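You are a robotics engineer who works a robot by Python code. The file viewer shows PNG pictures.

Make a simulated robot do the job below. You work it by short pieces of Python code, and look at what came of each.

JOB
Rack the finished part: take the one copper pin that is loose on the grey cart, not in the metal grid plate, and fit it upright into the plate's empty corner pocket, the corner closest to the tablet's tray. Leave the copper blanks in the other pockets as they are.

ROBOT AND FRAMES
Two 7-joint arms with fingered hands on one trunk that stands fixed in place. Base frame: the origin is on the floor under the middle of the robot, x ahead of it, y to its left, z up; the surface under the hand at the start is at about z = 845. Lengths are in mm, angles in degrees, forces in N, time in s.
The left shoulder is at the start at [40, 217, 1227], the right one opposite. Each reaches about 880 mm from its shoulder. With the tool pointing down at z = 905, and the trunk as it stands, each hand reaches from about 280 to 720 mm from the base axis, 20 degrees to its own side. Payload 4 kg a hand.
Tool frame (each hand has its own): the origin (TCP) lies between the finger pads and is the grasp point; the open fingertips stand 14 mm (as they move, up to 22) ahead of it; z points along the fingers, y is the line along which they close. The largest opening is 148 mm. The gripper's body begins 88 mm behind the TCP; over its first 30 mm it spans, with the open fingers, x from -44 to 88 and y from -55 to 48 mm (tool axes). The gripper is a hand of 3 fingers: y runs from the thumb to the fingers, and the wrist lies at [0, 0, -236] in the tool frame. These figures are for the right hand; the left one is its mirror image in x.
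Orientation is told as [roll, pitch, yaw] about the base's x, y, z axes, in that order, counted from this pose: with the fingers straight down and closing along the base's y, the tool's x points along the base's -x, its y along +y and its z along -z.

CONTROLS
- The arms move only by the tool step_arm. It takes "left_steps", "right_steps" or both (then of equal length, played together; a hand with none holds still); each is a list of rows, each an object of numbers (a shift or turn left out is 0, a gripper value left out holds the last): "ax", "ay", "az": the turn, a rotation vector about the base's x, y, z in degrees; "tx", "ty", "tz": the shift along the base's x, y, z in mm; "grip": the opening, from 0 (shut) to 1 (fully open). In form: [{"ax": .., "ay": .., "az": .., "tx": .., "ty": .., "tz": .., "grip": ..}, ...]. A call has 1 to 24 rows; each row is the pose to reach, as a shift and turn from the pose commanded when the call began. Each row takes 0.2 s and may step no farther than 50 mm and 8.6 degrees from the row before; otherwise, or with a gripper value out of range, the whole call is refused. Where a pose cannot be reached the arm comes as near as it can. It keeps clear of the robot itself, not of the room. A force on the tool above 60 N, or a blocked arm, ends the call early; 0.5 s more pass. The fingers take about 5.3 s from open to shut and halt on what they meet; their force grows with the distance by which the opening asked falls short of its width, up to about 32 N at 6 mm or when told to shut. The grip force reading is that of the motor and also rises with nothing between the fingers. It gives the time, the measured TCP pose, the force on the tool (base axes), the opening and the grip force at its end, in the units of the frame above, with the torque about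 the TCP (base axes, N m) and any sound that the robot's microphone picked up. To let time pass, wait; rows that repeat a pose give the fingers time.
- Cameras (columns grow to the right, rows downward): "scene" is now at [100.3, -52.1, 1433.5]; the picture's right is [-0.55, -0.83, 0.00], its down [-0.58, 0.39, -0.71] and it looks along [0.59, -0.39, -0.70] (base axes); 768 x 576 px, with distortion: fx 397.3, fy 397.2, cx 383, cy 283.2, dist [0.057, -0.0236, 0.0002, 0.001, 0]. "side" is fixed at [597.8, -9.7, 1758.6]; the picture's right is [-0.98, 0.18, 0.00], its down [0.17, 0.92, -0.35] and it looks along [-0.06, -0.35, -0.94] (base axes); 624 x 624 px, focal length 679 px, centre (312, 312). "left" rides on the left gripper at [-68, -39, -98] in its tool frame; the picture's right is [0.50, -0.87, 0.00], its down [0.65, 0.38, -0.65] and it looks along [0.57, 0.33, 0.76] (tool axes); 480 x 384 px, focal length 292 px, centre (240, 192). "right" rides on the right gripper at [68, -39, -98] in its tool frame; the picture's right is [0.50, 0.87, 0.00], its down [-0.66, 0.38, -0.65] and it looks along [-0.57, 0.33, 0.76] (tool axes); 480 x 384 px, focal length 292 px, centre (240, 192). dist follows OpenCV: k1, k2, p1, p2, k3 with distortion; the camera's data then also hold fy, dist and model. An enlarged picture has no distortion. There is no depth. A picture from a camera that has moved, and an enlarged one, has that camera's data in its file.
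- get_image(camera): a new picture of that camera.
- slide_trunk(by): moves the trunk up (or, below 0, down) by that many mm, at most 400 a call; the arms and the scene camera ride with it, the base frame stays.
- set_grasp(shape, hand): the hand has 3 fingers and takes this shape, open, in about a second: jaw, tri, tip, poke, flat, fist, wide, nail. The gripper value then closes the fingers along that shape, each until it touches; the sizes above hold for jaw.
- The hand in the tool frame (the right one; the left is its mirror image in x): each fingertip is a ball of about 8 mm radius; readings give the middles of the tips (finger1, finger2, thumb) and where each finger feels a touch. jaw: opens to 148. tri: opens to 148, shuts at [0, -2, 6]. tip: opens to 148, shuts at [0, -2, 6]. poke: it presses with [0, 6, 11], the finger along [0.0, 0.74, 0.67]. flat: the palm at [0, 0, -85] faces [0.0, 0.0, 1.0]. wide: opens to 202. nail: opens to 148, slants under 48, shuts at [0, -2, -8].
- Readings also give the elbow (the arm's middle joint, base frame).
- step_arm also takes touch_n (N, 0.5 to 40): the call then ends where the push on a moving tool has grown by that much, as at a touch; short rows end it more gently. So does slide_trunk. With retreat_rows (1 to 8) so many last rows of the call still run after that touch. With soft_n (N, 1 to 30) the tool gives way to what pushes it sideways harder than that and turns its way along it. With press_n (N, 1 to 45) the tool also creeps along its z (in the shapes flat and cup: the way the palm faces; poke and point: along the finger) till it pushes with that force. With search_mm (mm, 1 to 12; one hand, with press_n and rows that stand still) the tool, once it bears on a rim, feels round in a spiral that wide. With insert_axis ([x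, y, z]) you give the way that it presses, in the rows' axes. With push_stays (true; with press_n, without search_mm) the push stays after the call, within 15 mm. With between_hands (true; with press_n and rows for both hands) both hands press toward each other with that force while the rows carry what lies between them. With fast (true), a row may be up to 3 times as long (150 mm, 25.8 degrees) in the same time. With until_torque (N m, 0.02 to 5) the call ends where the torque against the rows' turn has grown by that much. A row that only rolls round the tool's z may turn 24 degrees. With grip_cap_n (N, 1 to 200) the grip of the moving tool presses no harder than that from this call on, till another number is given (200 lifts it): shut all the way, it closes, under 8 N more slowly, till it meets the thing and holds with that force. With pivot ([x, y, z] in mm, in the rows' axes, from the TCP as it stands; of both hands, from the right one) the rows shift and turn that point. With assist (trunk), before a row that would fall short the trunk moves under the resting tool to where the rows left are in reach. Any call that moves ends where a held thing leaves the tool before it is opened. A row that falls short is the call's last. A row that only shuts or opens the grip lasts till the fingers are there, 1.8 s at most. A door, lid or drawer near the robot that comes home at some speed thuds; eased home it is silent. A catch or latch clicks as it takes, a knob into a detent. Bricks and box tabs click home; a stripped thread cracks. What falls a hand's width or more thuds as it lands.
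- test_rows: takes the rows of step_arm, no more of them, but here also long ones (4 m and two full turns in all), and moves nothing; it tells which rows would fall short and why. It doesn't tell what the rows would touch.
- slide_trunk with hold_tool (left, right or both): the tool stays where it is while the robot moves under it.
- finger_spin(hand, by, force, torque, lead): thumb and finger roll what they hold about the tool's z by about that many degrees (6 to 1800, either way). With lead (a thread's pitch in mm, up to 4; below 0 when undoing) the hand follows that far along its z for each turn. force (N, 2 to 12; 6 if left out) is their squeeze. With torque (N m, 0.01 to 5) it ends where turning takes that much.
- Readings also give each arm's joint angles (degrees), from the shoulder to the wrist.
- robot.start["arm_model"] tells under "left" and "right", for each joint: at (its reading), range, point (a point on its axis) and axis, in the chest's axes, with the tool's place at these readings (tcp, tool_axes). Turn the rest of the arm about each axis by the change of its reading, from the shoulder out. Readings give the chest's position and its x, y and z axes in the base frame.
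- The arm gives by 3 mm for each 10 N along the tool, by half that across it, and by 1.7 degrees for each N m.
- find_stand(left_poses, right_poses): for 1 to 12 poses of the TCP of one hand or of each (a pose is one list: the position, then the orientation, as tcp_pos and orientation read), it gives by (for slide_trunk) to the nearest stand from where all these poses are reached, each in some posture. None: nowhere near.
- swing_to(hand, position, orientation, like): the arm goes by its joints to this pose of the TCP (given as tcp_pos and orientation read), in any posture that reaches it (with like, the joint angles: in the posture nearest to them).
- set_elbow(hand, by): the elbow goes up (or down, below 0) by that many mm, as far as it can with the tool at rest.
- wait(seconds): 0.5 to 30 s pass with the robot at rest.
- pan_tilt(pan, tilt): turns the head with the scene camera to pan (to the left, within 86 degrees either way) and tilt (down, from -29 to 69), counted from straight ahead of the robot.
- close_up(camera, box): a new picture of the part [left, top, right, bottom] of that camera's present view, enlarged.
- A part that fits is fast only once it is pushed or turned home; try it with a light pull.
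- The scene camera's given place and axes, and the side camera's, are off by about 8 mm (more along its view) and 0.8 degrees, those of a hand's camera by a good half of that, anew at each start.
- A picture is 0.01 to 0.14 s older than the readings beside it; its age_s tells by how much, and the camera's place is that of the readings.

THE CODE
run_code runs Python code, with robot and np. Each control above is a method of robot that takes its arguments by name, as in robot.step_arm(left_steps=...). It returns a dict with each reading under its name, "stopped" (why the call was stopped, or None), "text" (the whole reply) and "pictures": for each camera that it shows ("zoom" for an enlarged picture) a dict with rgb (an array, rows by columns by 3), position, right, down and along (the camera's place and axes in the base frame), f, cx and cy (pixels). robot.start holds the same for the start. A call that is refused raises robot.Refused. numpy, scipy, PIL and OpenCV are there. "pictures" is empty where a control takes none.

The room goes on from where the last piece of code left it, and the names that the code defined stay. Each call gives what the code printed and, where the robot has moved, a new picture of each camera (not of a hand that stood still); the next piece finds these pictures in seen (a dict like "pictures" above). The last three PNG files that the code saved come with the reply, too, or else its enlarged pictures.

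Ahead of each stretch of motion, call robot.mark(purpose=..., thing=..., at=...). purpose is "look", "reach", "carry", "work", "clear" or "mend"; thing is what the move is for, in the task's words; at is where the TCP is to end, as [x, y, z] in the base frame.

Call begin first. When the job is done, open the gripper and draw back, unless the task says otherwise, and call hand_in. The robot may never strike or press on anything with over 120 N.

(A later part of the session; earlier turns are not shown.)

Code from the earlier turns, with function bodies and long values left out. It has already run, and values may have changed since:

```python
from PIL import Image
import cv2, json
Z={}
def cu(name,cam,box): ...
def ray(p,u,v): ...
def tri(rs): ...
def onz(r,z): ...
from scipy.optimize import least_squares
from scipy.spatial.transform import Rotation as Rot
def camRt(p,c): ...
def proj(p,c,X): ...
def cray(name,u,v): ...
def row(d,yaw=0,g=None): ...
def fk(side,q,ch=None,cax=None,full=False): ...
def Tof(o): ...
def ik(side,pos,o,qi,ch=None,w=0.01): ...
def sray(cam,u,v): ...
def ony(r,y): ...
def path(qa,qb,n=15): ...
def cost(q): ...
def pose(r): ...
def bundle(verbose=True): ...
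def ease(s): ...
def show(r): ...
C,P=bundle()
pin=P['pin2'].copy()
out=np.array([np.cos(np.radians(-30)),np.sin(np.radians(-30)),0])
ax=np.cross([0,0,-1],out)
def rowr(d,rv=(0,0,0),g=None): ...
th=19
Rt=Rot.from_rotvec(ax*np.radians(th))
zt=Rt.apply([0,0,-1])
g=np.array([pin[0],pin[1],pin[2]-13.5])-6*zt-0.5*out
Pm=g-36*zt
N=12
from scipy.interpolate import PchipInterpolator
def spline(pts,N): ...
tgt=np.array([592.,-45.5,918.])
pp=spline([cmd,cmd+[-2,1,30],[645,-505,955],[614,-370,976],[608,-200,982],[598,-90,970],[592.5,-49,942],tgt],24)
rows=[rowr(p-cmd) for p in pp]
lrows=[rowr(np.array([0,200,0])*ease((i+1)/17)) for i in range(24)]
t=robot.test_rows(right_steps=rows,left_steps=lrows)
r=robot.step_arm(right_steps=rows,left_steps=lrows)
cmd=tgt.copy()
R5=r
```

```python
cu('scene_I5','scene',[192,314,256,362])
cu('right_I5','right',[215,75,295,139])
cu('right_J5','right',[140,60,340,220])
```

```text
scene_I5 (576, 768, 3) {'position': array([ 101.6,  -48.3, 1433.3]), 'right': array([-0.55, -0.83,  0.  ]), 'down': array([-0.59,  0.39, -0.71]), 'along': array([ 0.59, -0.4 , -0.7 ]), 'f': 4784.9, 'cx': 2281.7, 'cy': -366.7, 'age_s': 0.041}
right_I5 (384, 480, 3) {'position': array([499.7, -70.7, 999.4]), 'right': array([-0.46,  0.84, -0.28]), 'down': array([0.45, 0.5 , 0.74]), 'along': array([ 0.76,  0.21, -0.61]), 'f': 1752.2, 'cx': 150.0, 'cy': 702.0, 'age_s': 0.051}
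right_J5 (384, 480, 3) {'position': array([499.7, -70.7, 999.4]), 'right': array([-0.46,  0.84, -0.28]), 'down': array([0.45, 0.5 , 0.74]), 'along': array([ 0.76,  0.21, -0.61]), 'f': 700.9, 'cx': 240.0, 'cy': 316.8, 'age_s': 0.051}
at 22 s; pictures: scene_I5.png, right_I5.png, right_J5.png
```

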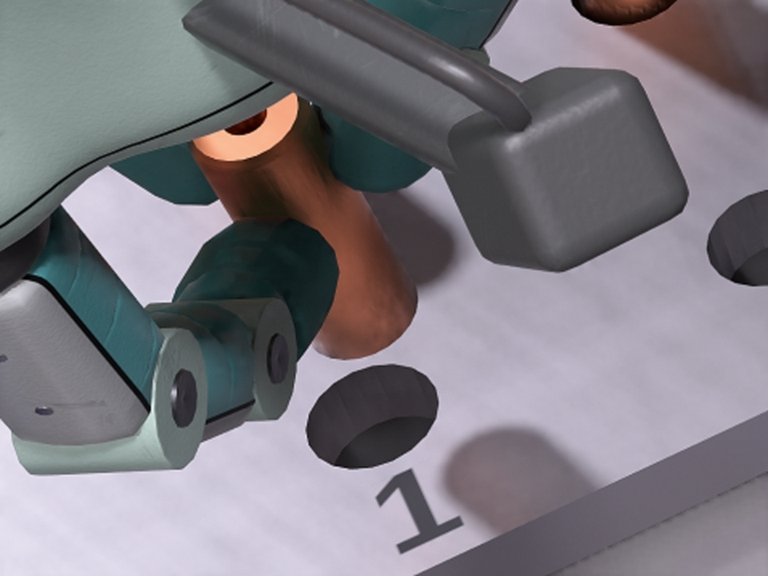

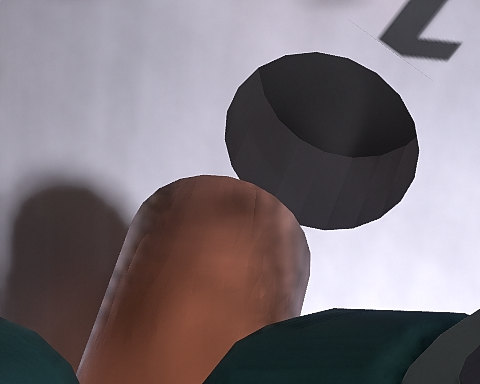

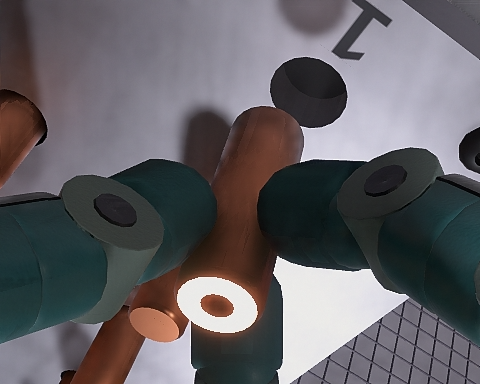

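```python
from scipy.spatial import ConvexHull
def circ(c,a,r,n=72):
    a=a/np.linalg.norm(a);u=np.cross(a,[1,0,0]);u/=np.linalg.norm(u);v=np.cross(a,u);t=np.linspace(0,2*np.pi,n,endpoint=False)
    return c+r*(np.outer(np.cos(t),u)+np.outer(np.sin(t),v))
def pinpts(top,a,r=7.95,L=49.7,ch=1.0):
    a=a/np.linalg.norm(a)
    return np.vstack([circ(top,a,r-ch),circ(top-a*ch,a,r),circ(top-a*(L-ch),a,r),circ(top-a*L,a,r-ch)])
def sd(name,X,pts):
    h=ConvexHull(proj(Z[name],C[name.split('_')[0]],X));return (np.array(pts)@h.equations[:,:2].T+h.equations[:,2]).max(1)
def overlay(name,Xs,fn,k=2):
    im=cv2.resize(Z[name]['rgb'],None,fx=k,fy=k,interpolation=cv2.INTER_CUBIC)
    for X in Xs:
        q=proj(Z[name],C[name.split('_')[0]],X);q=q[ConvexHull(q).vertices]
        cv2.polylines(im,[np.round(q*k*8).astype(np.int32)],True,(0,255,0),1,cv2.LINE_AA,3)
    Image.fromarray(im).save(fn)
HS={'right_I5':[(225,135),(236,88),(258,67),(316,52),(378,72),(414,122),(419,150),(397,204),(335,230),(240,180)],
    'scene_I5':[(306,430),(320,396),(360,369),(395,365),(432,382),(438,402),(420,441),(380,464),(345,468),(315,453)]}
o=least_squares(lambda x:np.concatenate([sd(n,circ(x[:3],np.array([0,0,1.]),x[3]),p) for n,p in HS.items()]),[595,-47,857,9]);hole=o.x[:3];rh=o.x[3];print('hole',o.x,o.fun.round(1))
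PS={'right_I5':[(80,370),(104,298),(128,228),(150,196),(180,178),(215,175),(250,183),(290,208),(310,250),(306,295)],
    'scene_I5':[(316,347),(345,359),(380,350),(408,327),(417,298),(395,252),(365,199),(222,200),(200,167)]}
TC={'right_J5':(217,305),'scene_I5':(246,120)}
def rp(x):
    a=np.array([x[3],x[4],1.])
    return np.concatenate([sd(n,pinpts(x[:3],a,x[5]),p) for n,p in PS.items()]+[proj(Z[n],C[n.split('_')[0]],x[:3])-p for n,p in TC.items()])
o=least_squares(rp,[593,-46,926,0,0,8]);ptop=o.x[:3];pa=np.array([o.x[3],o.x[4],1]);pa/=np.linalg.norm(pa);pbot=ptop-49.7*pa;rpin=o.x[5]
print('pin',ptop,np.degrees(pa[:2]),pbot,rpin,o.fun.round(1))
overlay('right_I5',[pinpts(ptop,pa,rpin),circ(hole,np.array([0,0,1.]),rh)],'o1.png')
overlay('scene_I5',[pinpts(ptop,pa,rpin),circ(hole,np.array([0,0,1.]),rh)],'o2.png',1)
Ra,ta=camRt(Z['right_J5'],C['right']);Rb,tb=camRt(Z['right_G4'],C['right'])
X4=(pinpts(ptop,pa,rpin)-ta)@Ra@Rb.T+tb
overlay('side_H4',[X4],'o3.png',1)
```

```text
hole [596.   -46.51 857.38   9.15] [-0.3 -1.2 -3.4 -5.  -1.7 -0.5  1.4  4.2  5.2  2.  -6.2 -5.9 -3.5 -1.9
  4.6  6.   5.8  3.2  1.5 -3.3]
pin [590.   -48.14 929.57] [-5.76  3.29] [595.   -50.99 880.2 ] 7.7443494334449055 [-3.  -0.6  1.  -2.  -2.3 -4.4 -4.7 -1.4 -0.7  1.1 -0.8  5.5  6.9  8.3
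  6.5  2.7  2.5 -1.5  0.2  1.5 -2.5 -0.8 -1.2]
at 22 s; pictures: o1.png, o2.png, o3.png
```

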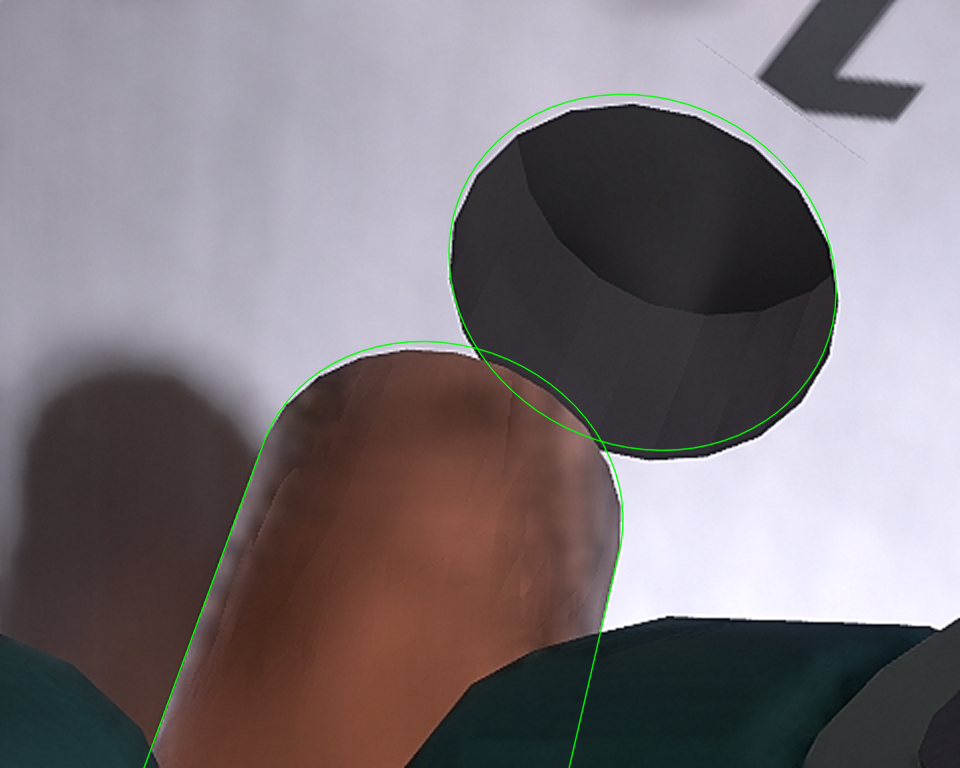

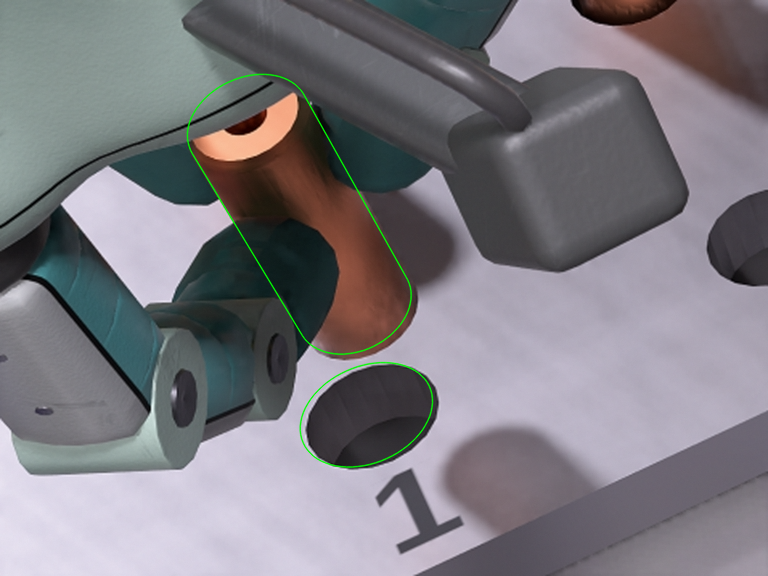

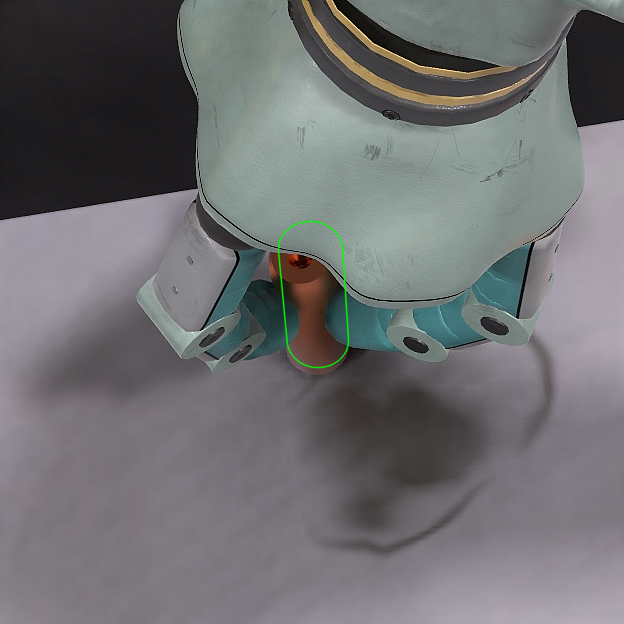

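```python
# express the R5 hand-camera crops at the R4 camera pose (the pin is unchanged in the hand)
for n in ('right_I5','right_J5'):
    Z[n+'a']=dict(Z[n]);Z[n+'a'].update({k:Z['right_G4'][k] for k in('position','right','down','along')})
PS4={'right_I5a':PS['right_I5'],'side_H4':[(287,352),(293,366),(305,373),(318,375),(335,370),(346,358),(270,268)]}
TC4={'right_J5a':(217,305),'side_H4':(300,258)}
def rp4(x):
    a=np.array([x[3],x[4],1.])
    return np.concatenate([sd(n,pinpts(x[:3],a,x[5]),p)/(1 if 'side' in n else 2) for n,p in PS4.items()]+[proj(Z[n],C[n.split('_')[0]],x[:3])-p for n,p in TC4.items()])
o=least_squares(rp4,[662,-544,895,0,0,8]);t4=o.x[:3];a4=np.array([o.x[3],o.x[4],1]);a4/=np.linalg.norm(a4);rpin=o.x[5]
print('pin at grasp',t4,np.degrees(a4[:2]),t4-49.7*a4,rpin,o.fun.round(1))
ptop=(t4-tb)@Rb@Ra.T+ta;pa=a4@Rb@Ra.T;pbot=ptop-49.7*pa
print('now',ptop,np.degrees(pa[:2]),pbot)
for z in (856.5,857.2,858):
    o=least_squares(lambda x:sd('right_I5',circ(np.r_[x[:2],z],np.array([0,0,1.]),x[2]),HS['right_I5']),[595,-47,9]);print(z,o.x,o.fun.round(1))
print('h2',onz(cray('right_G5',56,-19),857.2))
Z['right_5']=seen['right']
for nm,u,v in [('h1',268.7,98.5),('h2',173.5,31),('pc1',391,124)]:
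    print(nm,onz(cray('right_5',u,v),857.2),P[nm])
overlay('right_I5',[pinpts(ptop,pa,rpin),circ(P['h1'],np.array([0,0,1.]),9.1)],'o1.png')
overlay('scene_I5',[pinpts(ptop,pa,rpin),circ(P['h1'],np.array([0,0,1.]),9.1)],'o2.png',1)
overlay('side_H4',[pinpts(t4,a4,rpin)],'o3.png',2)
```

```text
pin at grasp [ 661.93 -544.26  894.55] [-3.85  3.7 ] [ 665.27 -547.47  845.07] 7.847008367628987 [ 0.1  1.2  1.9  0.2 -0.1 -1.5 -2.  -1.1 -1.5 -0.7 -3.3 -0.3  0.6  1.8
  3.3  4.  -1.   1.2  0.6 -0.2 -2.3]
now [592.87 -47.31 927.85] [-3.84  3.72] [596.21 -50.54 878.37]
856.5 [596.92 -46.07   9.29] [-0.5  1.1  0.  -1.   0.9 -0.4 -0.2  0.1  0.4 -0.5]
857.2 [596.46 -46.18   9.24] [-0.5  1.1  0.  -1.   0.9 -0.4 -0.2  0.1  0.4 -0.5]
858 [595.94 -46.3    9.19] [-0.5  1.1  0.  -1.   0.9 -0.4 -0.2  0.1  0.4 -0.5]
h2 [ 595.06 -105.08  857.2 ]
h1 [596.09 -46.22 857.2 ] [595.15 -47.18 857.23]
h2 [ 595.63 -106.13  857.2 ] [ 595.12 -107.    857.25]
pc1 [566.79  12.82 857.2 ] [565.41  12.41 857.27]
at 22 s; pictures: o1.png, o2.png, o3.png
```

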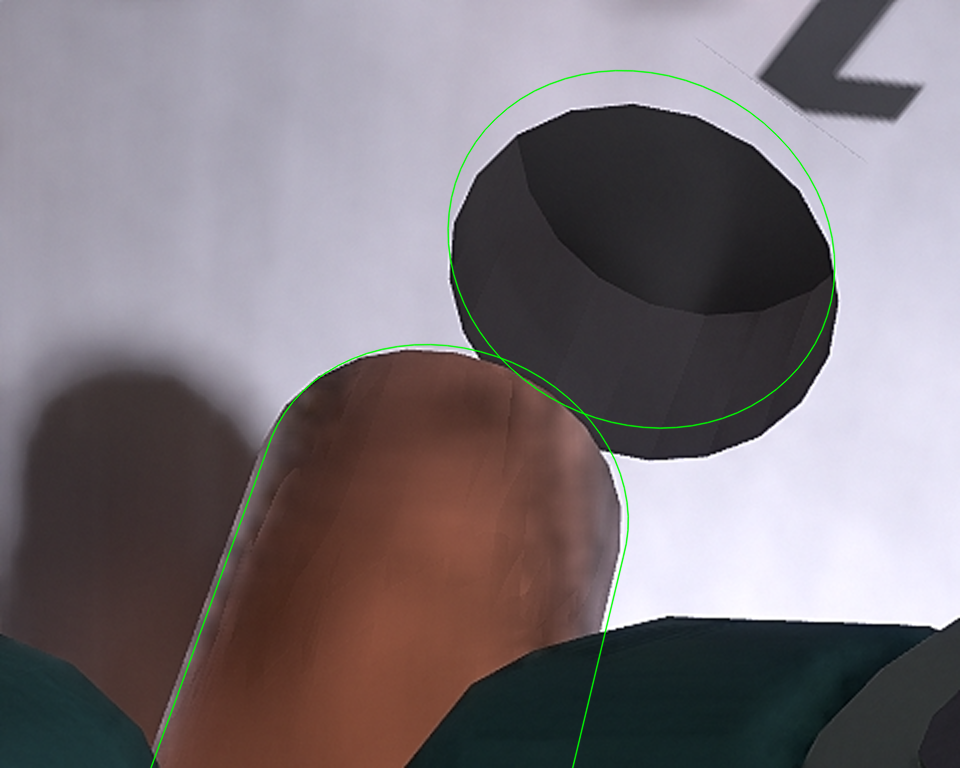

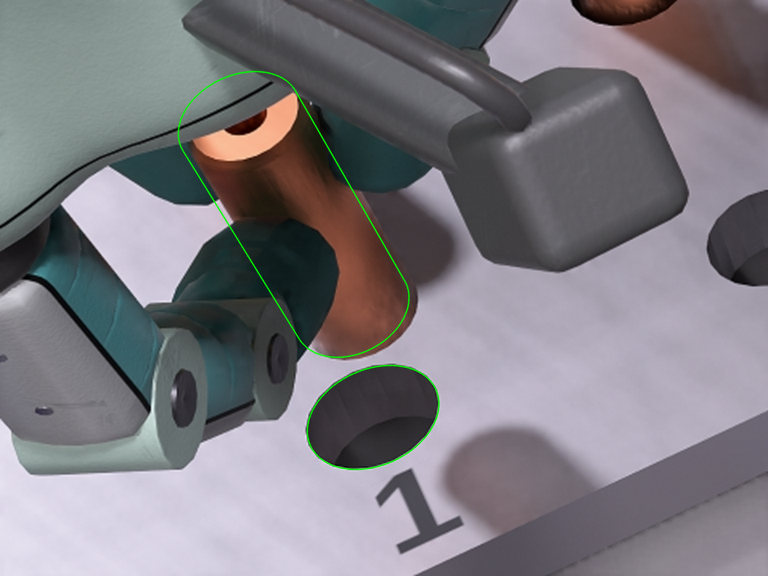

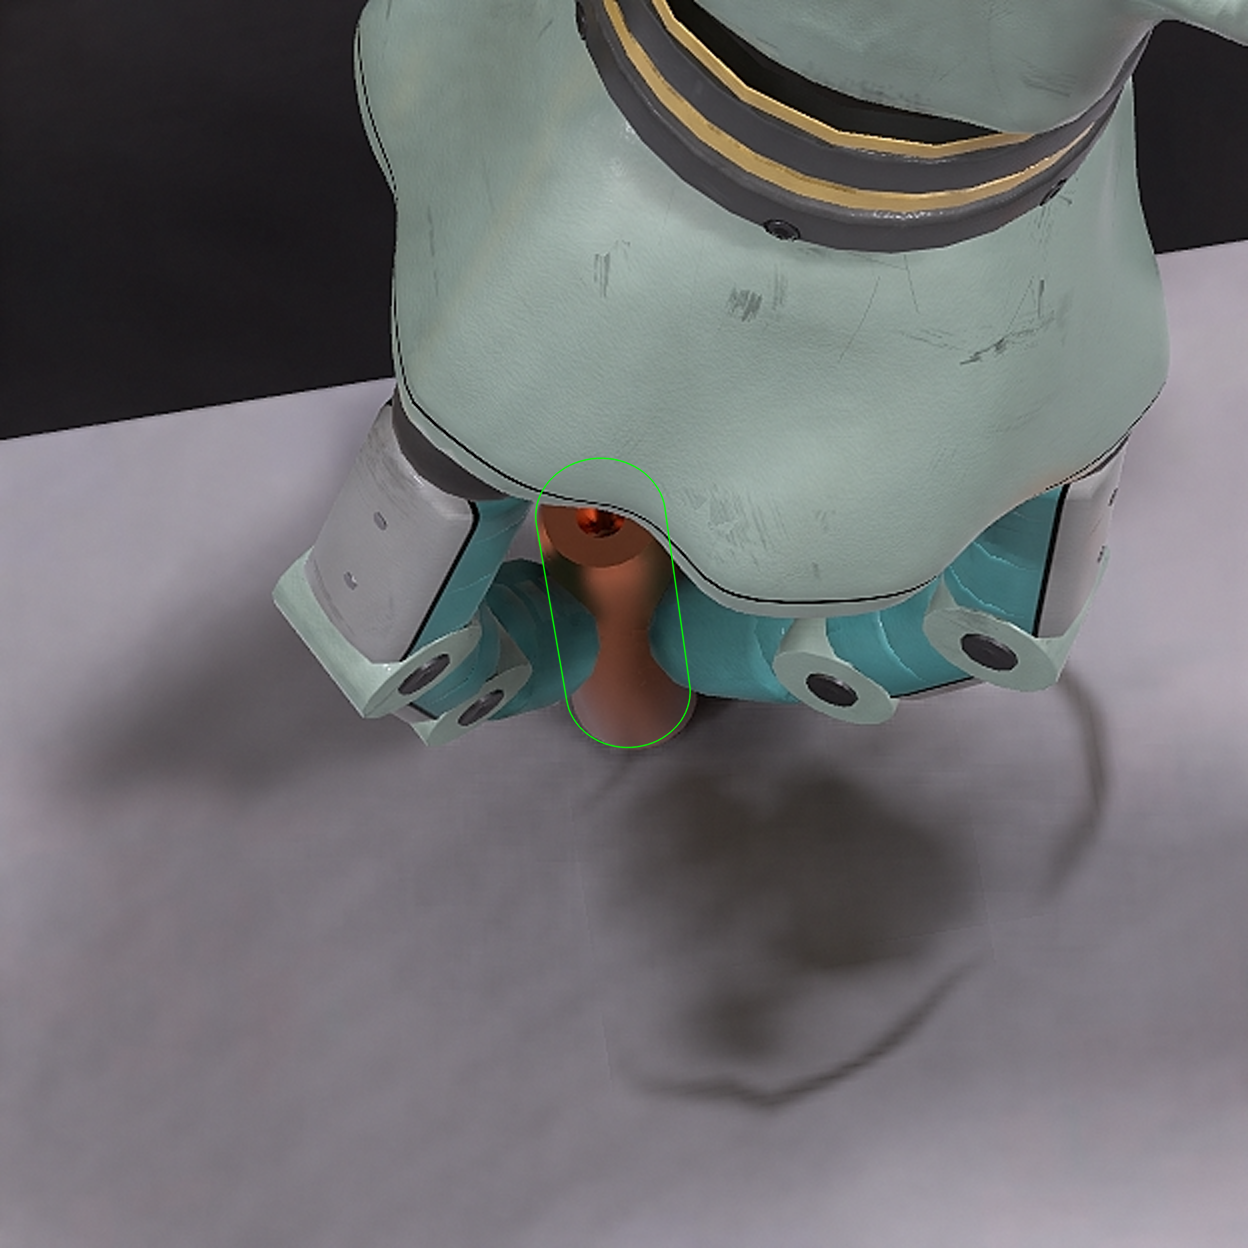

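```python
hole=np.array([596.2,-46.2,857.3])
rv=np.cross(pa,[0,0,1]);rv=np.degrees(rv/np.linalg.norm(rv)*np.arccos(pa[2]))
tcp=np.array(R5['right_tcp_pos']);off=pbot-tcp
goalb=hole+[0,0,2.5];N=7;rows=[]
for i in range(1,N+1):
    s=ease(i/N);s2=ease(i/N/0.8)
    b=pbot+(goalb-pbot)*np.array([s2,s2,s])
    d=b-Rot.from_rotvec(np.radians(rv*s2)).apply(off)-tcp
    rows.append(rowr(d,rv*s2))
print(rv,d)
robot.mark(purpose='carry',thing='copper pin',at=[float(v) for v in cmd+d-[0,0,15]])
r=robot.step_arm(right_steps=rows,touch_n=5);cmd=cmd+d;R6=r
show(r)
cu('scene_I6','scene',[192,314,256,362])
cu('right_I6','right',[215,75,295,139])
cu('right_J6','right',[140,60,340,220])
```

```text
[ 3.73  3.85 -0.  ] [  2.73   1.7  -18.2 ]
time_s: 23.4
right_tcp_pos: [595.2, -43.6, 899.9]
right_orientation: [-6.1, -12.4, 0.6]
right_ft_force: [0.7, 0.8, -0.8]
right_wrist_torque: [0.02, 0.03, -0.01]
right_finger_gap: 13.2
right_gripper_force: 17.6
right_shape: jaw
right_fingertips: [[10.7, 5.9, 4.9], [-10.7, 5.9, 6.2], [0.2, -14.2, 5.8]]
right_touch: [[7.0, 4.1, 7.0], [-7.3, 3.9, 5.2], [0.5, -8.6, 4.0]]
right_joint angles: [81.7, 11.3, -94.3, 76.5, -141.4, 99.7, 127.1]
right_elbow: [398.5, -260.2, 1169.9]
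right joints allow a turn about the tool's z of: [60.0, -310.0]
trunk travel left (down, up): [-398.0, 108.0]
chest position: [5.7, 0.9, 1226.6]
chest axes: [[1.0, 0.0, -0.005], [0.0, 1.0, -0.0009], [0.005, 0.0009, 1.0]]
head pan, tilt: [-33.6, 44.3]
scene_I6 (576, 768, 3) {'position': array([ 101.6,  -48.2, 1433.3]), 'right': array([-0.55, -0.83,  0.  ]), 'down': array([-0.59,  0.39, -0.71]), 'along': array([ 0.59, -0.4 , -0.7 ]), 'f': 4784.9, 'cx': 2281.7, 'cy': -366.7, 'age_s': 0.022}
right_I6 (384, 480, 3) {'position': array([508.4, -74.2, 985.7]), 'right': array([-0.48,  0.86, -0.2 ]), 'down': array([0.5 , 0.45, 0.74]), 'along': array([ 0.72,  0.25, -0.65]), 'f': 1752.2, 'cx': 150.0, 'cy': 702.0, 'age_s': 0.033}
right_J6 (384, 480, 3) {'position': array([508.4, -74.2, 985.7]), 'right': array([-0.48,  0.86, -0.2 ]), 'down': array([0.5 , 0.45, 0.74]), 'along': array([ 0.72,  0.25, -0.65]), 'f': 700.9, 'cx': 240.0, 'cy': 316.8, 'age_s': 0.033}
at 23 s; pictures: scene, right, side, scene_I6.png, right_I6.png, right_J6.png
```

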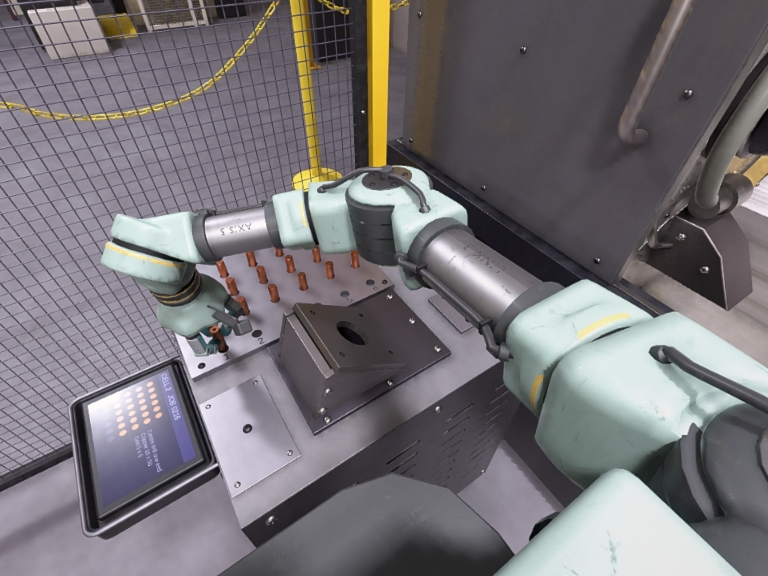

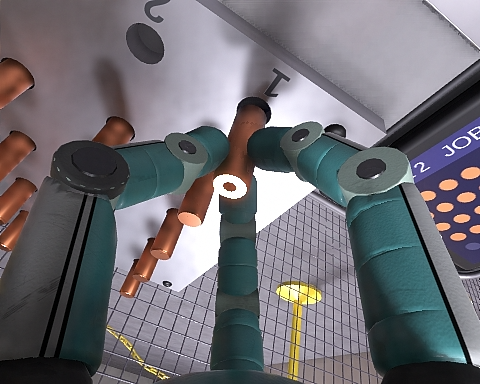

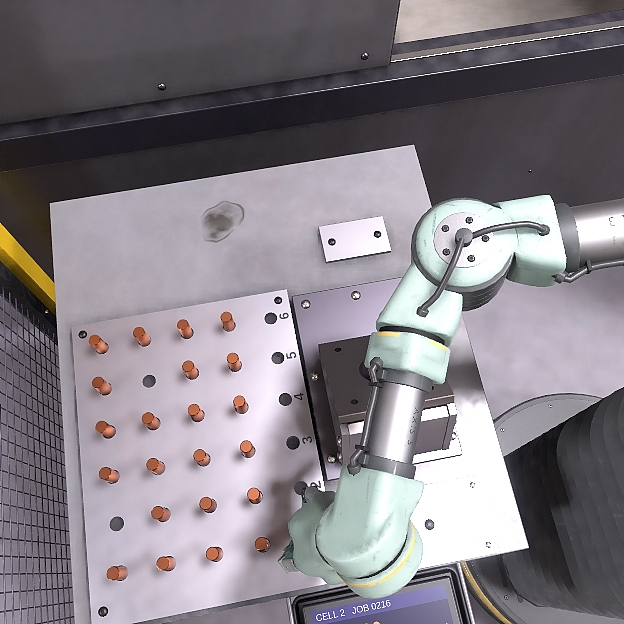

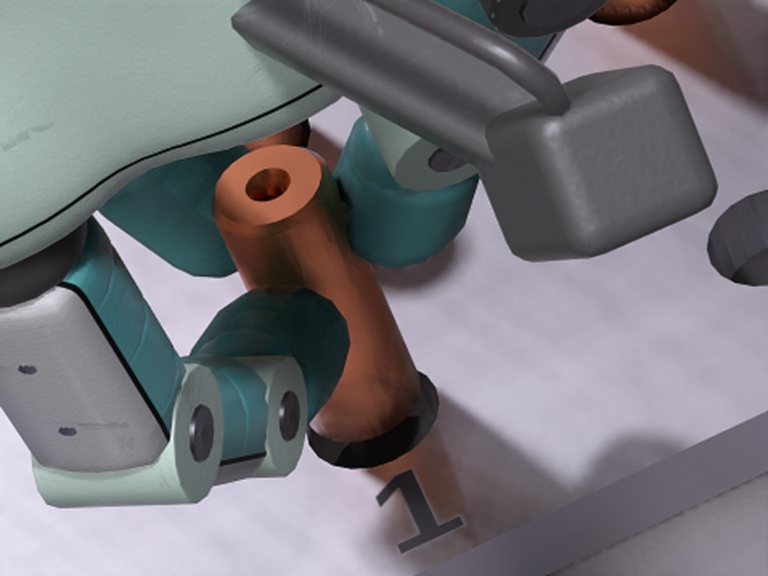

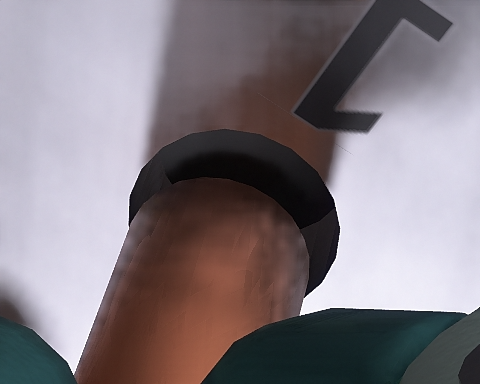

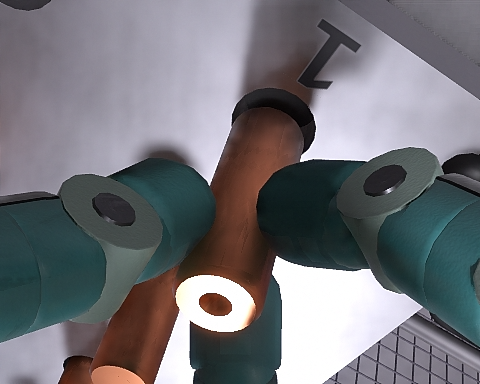

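```python
Rc,tc=camRt(Z['right_I6'],C['right'])
H6=[(130,200),(143,166),(178,139),(222,129),(275,141),(318,174),(336,208),(340,232),(333,268),(312,290)]
o=least_squares(lambda x:sd('right_I6',circ(np.r_[x[:2],857.3],np.array([0,0,1.]),x[2]),H6),[595,-47,9]);print(o.x,o.fun.round(1))
hole6=np.r_[o.x[:2],857.3]
sh=np.array([-2.5/700*125,0,0])
t6=((t4-tb)@Rb+sh)@Rc.T+tc;a6=a4@Rb@Rc.T;b6=t6-49.7*a6
print(t6,np.degrees(a6[:2]),b6,hole6-b6)
overlay('right_I6',[pinpts(t6,a6,rpin),circ(hole6,np.array([0,0,1.]),o.x[2])],'o1.png')
```

```text
[596.04 -46.15   9.18] [-0.7  0.9  0.   0.2 -0.6 -0.5 -0.3  0.3  1.9 -1.4]
[596.8  -46.52 909.74] [0.01 0.12] [596.79 -46.62 860.04] [-0.75  0.46 -2.74]
at 23 s; pictures: o1.png
```

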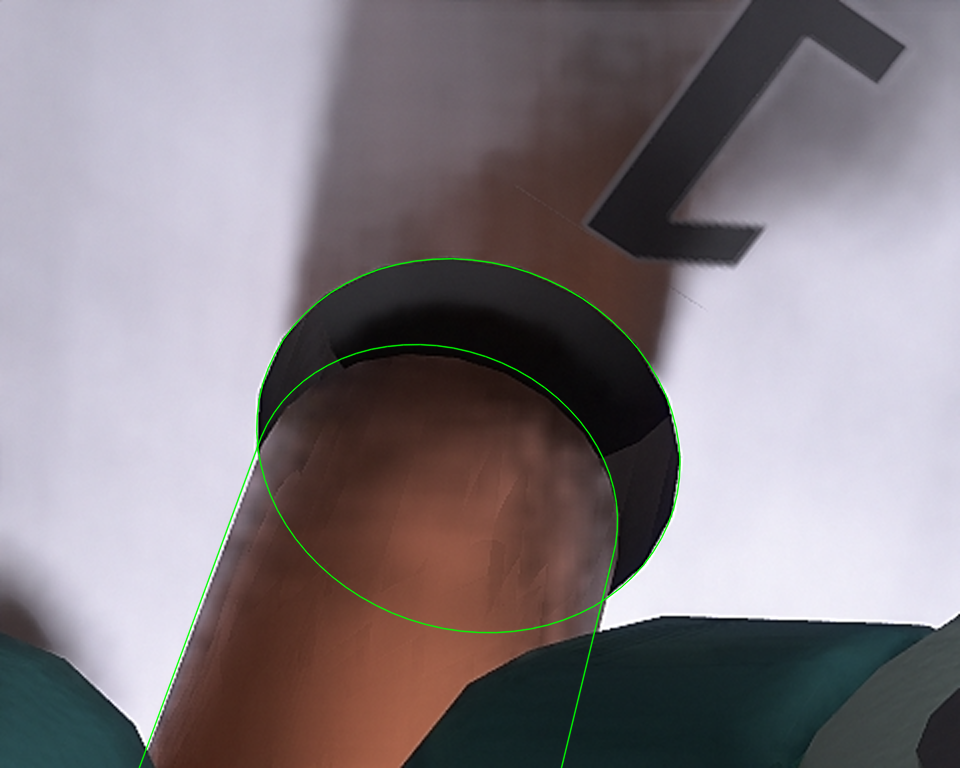

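```python
zs=[1,3,5.5,8,10.5,12.5,14,15,16,17,18]
rows=[rowr([-0.9,0.4,-z]) for z in zs]
robot.mark(purpose='carry',thing='copper pin',at=[594.3,-43.3,884])
r=robot.step_arm(right_steps=rows,touch_n=4);R7=r
show(r)
cu('scene_I7','scene',[192,314,256,362])
cu('right_J7','right',[140,60,340,220])
```

```text
time_s: 26.3
right_tcp_pos: [593.6, -43.3, 885.5]
right_orientation: [-6.3, -12.4, 0.6]
right_ft_force: [-0.6, -1.0, 1.3]
right_wrist_torque: [0.0, -0.03, 0.0]
right_finger_gap: 13.5
right_gripper_force: 17.7
right_shape: jaw
right_fingertips: [[10.7, 5.9, 4.9], [-11.2, 6.1, 5.4], [0.2, -14.2, 5.8]]
right_touch: [[6.9, 4.1, 5.8], [-6.6, 3.3, 5.3], [0.0, -8.9, 3.7]]
right_joint angles: [80.2, 11.1, -94.5, 76.0, -142.2, 98.6, 127.8]
right_elbow: [397.7, -259.4, 1163.4]
right joints allow a turn about the tool's z of: [60.0, -310.0]
trunk travel left (down, up): [-398.0, 108.0]
chest position: [5.7, 0.9, 1226.6]
chest axes: [[1.0, 0.0, -0.0051], [0.0, 1.0, -0.0009], [0.0051, 0.0009, 1.0]]
head pan, tilt: [-33.6, 44.3]
stopped in row 11 (right hand): the force on the tool changed by as much as was asked; the commanded pose now lies on the row's line, as far along as the tool got
scene_I7 (576, 768, 3) {'position': array([ 101.7,  -48.3, 1433.2]), 'right': array([-0.55, -0.83,  0.  ]), 'down': array([-0.59,  0.39, -0.71]), 'along': array([ 0.59, -0.4 , -0.7 ]), 'f': 4784.9, 'cx': 2281.7, 'cy': -366.7, 'age_s': 0.036}
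right_J7 (384, 480, 3) {'position': array([506.4, -72.3, 971.4]), 'right': array([-0.48,  0.86, -0.2 ]), 'down': array([0.5 , 0.45, 0.74]), 'along': array([ 0.72,  0.25, -0.65]), 'f': 700.9, 'cx': 240.0, 'cy': 316.8, 'age_s': 0.047}
at 26 s; pictures: scene, right, side, scene_I7.png, right_J7.png
```

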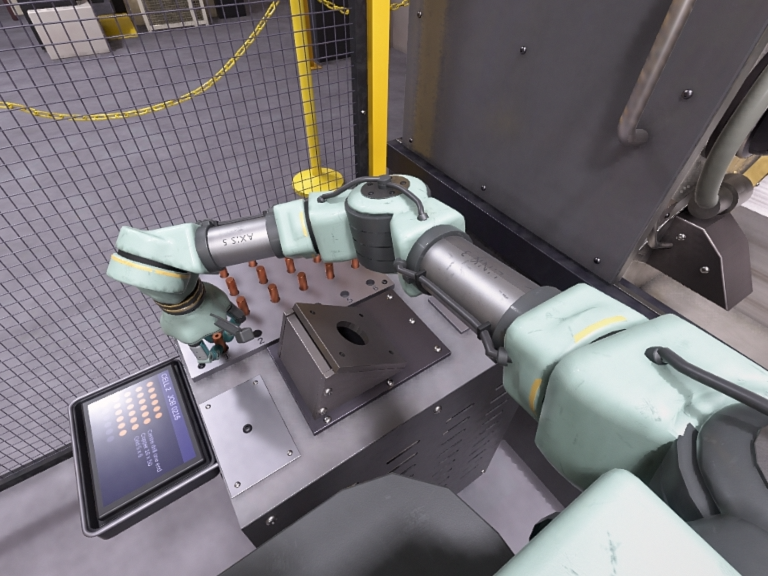

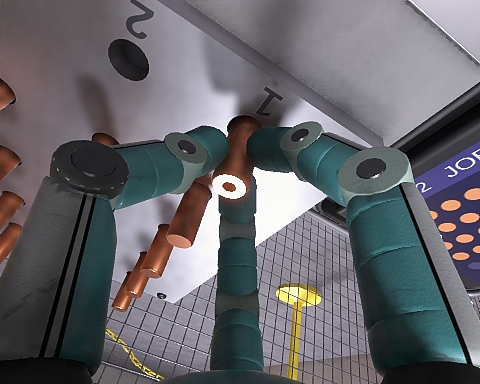

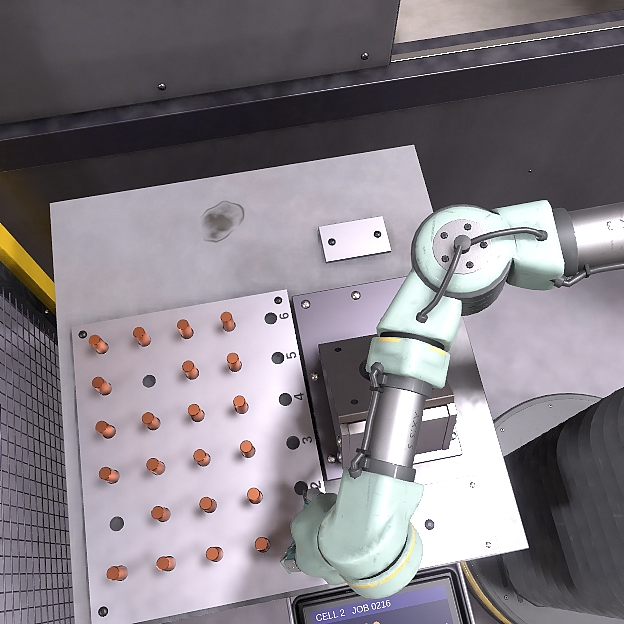

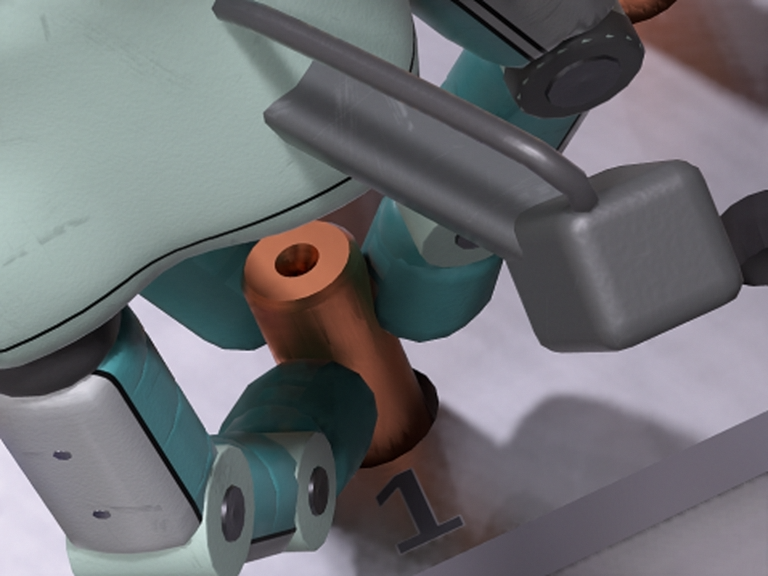

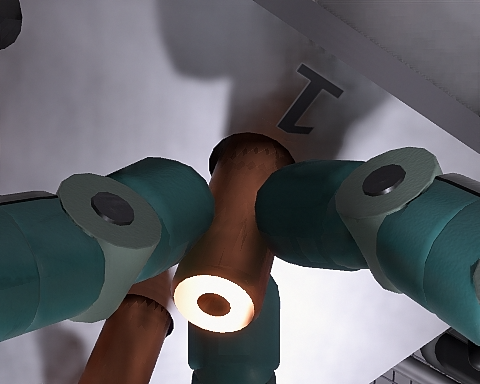

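```python
robot.mark(purpose='clear',thing='copper pin',at=[560,-43,1025])
rows=[rowr([0,0,0],g=38/148)]
pp=spline([[0,0,0],[0,0,35],[-10,0,90],[-34,0,140]],9)
rows+=[rowr(p,g=(38+4.5*(i+1))/148) for i,p in enumerate(pp)]
t=robot.test_rows(right_steps=rows);assert 'fall short' not in t['text'],t['text']
r=robot.step_arm(right_steps=rows);R8=r
show(r)
cu('scene_I8','scene',[180,302,276,374])
cu('side_I8','side',[60,280,400,620])
cu('right_J8','right',[180,0,420,192])
```

```text
time_s: 29.6
right_tcp_pos: [559.1, -42.8, 1024.3]
right_orientation: [-6.2, -12.4, 0.7]
right_ft_force: [-0.9, 0.6, 0.0]
right_wrist_torque: [0.0, 0.0, 0.02]
right_finger_gap: 77.6
right_gripper_force: 0.1
right_shape: jaw
right_fingertips: [[41.1, 23.1, 5.4], [-39.8, 22.8, 6.2], [0.3, -47.5, 6.7]]
right_joint angles: [94.9, 14.6, -91.8, 89.1, -135.7, 112.1, 127.7]
right_elbow: [400.7, -277.7, 1257.3]
right joints allow a turn about the tool's z of: [60.0, -310.0]
trunk travel left (down, up): [-398.0, 108.0]
chest position: [5.4, 0.8, 1226.6]
chest axes: [[1.0, 0.0, -0.0048], [0.0, 1.0, -0.0008], [0.0048, 0.0008, 1.0]]
head pan, tilt: [-33.6, 44.3]
scene_I8 (576, 768, 3) {'position': array([ 101.3,  -48.3, 1433.3]), 'right': array([-0.55, -0.83,  0.  ]), 'down': array([-0.59,  0.39, -0.71]), 'along': array([ 0.59, -0.4 , -0.7 ]), 'f': 3195.3, 'cx': 1618.7, 'cy': -149.5, 'age_s': 0.033}
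side_I8 (624, 624, 3) {'position': array([ 597.8,   -9.7, 1758.6]), 'right': array([-0.98,  0.18,  0.  ]), 'down': array([ 0.17,  0.92, -0.35]), 'along': array([-0.06, -0.35, -0.94]), 'f': 1246.7, 'cx': 462.5, 'cy': 58.7, 'age_s': 0.031}
right_J8 (384, 480, 3) {'position': array([ 473. ,  -73.5, 1110.4]), 'right': array([-0.48,  0.86, -0.2 ]), 'down': array([0.5 , 0.45, 0.74]), 'along': array([ 0.72,  0.25, -0.65]), 'f': 584.1, 'cx': 120.0, 'cy': 384.0, 'age_s': 0.043}
at 30 s; pictures: scene, right, side, scene_I8.png, side_I8.png, right_J8.png
```

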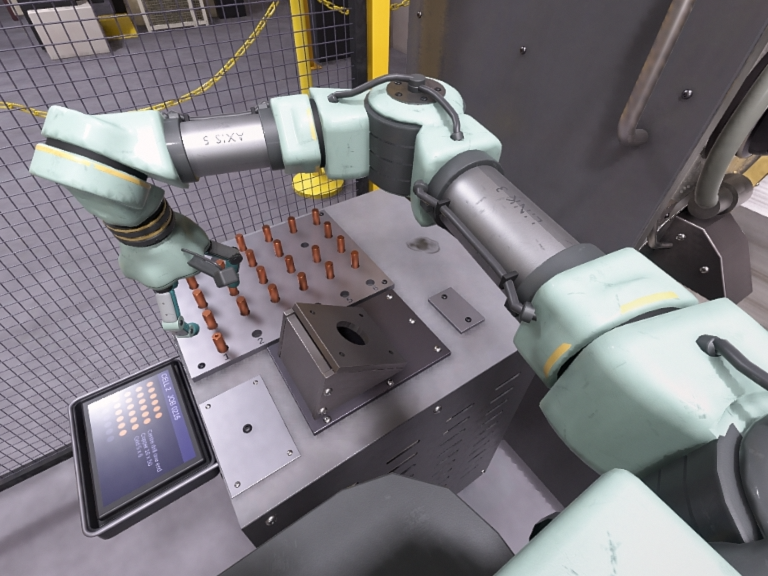

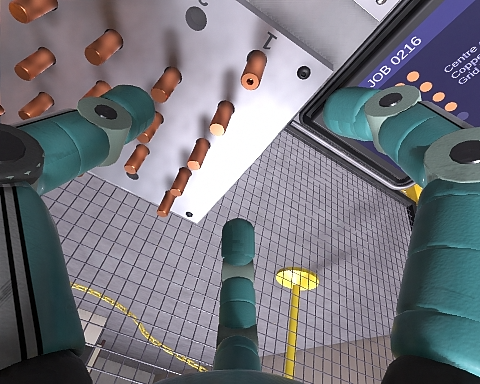

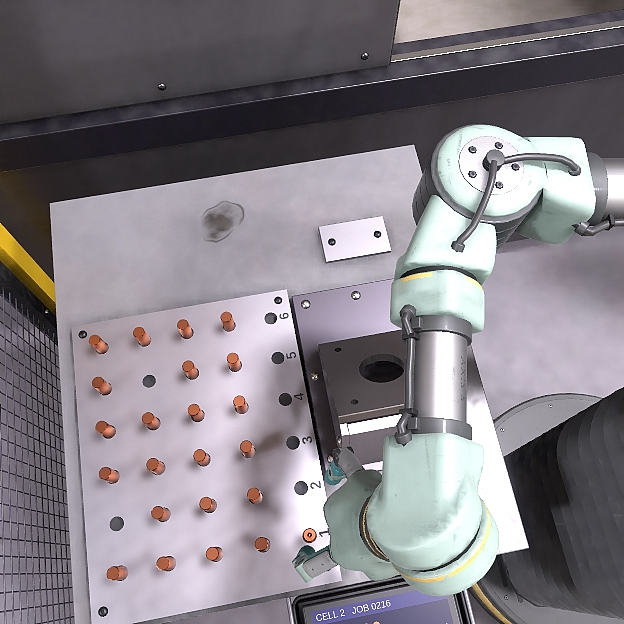

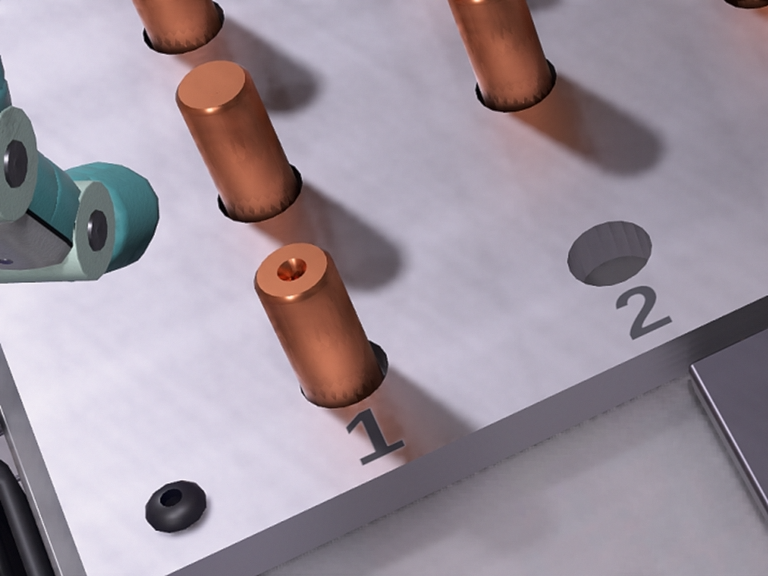

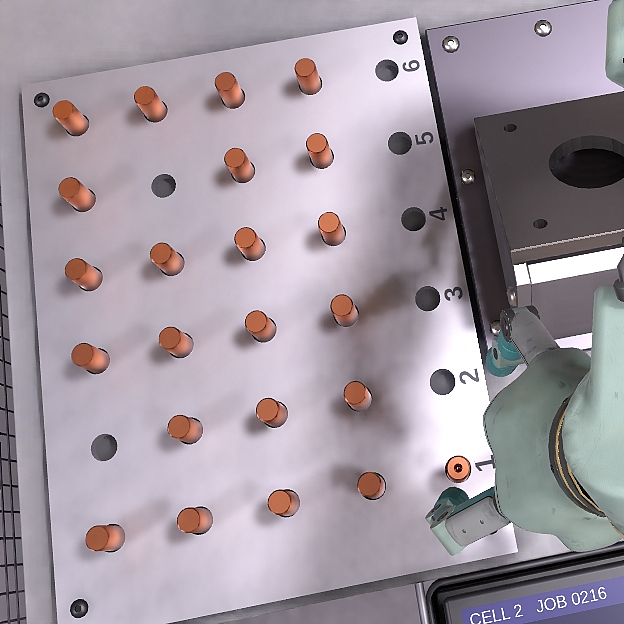

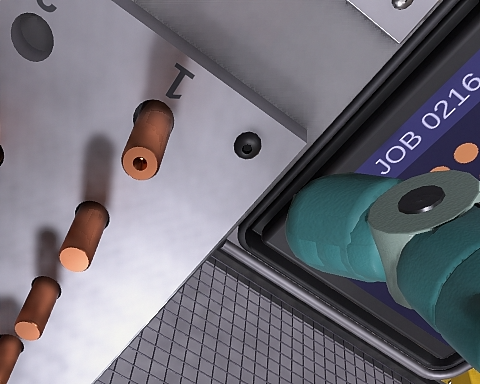

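```python
print('pin',tri([cray('scene_I8',291.5,269),cray('side_I8',458,467.5),cray('right_J8',140,163)]))
print('blank',tri([cray('scene_I8',212,85),cray('side_I8',369,484),cray('right_J8',74,259)]))
print('pocket',P['h1'])
```

```text
pin (array([595.32, -46.2 , 894.64]), [0.3, 0.4, 0.7])
blank (array([654.96, -47.12, 894.18]), [0.2, 0.3, 0.5])
pocket [595.15 -47.18 857.23]
at 30 s; pictures: none, as the robot has not moved
```

Request:
hand_in()

```text
Handed in.
```

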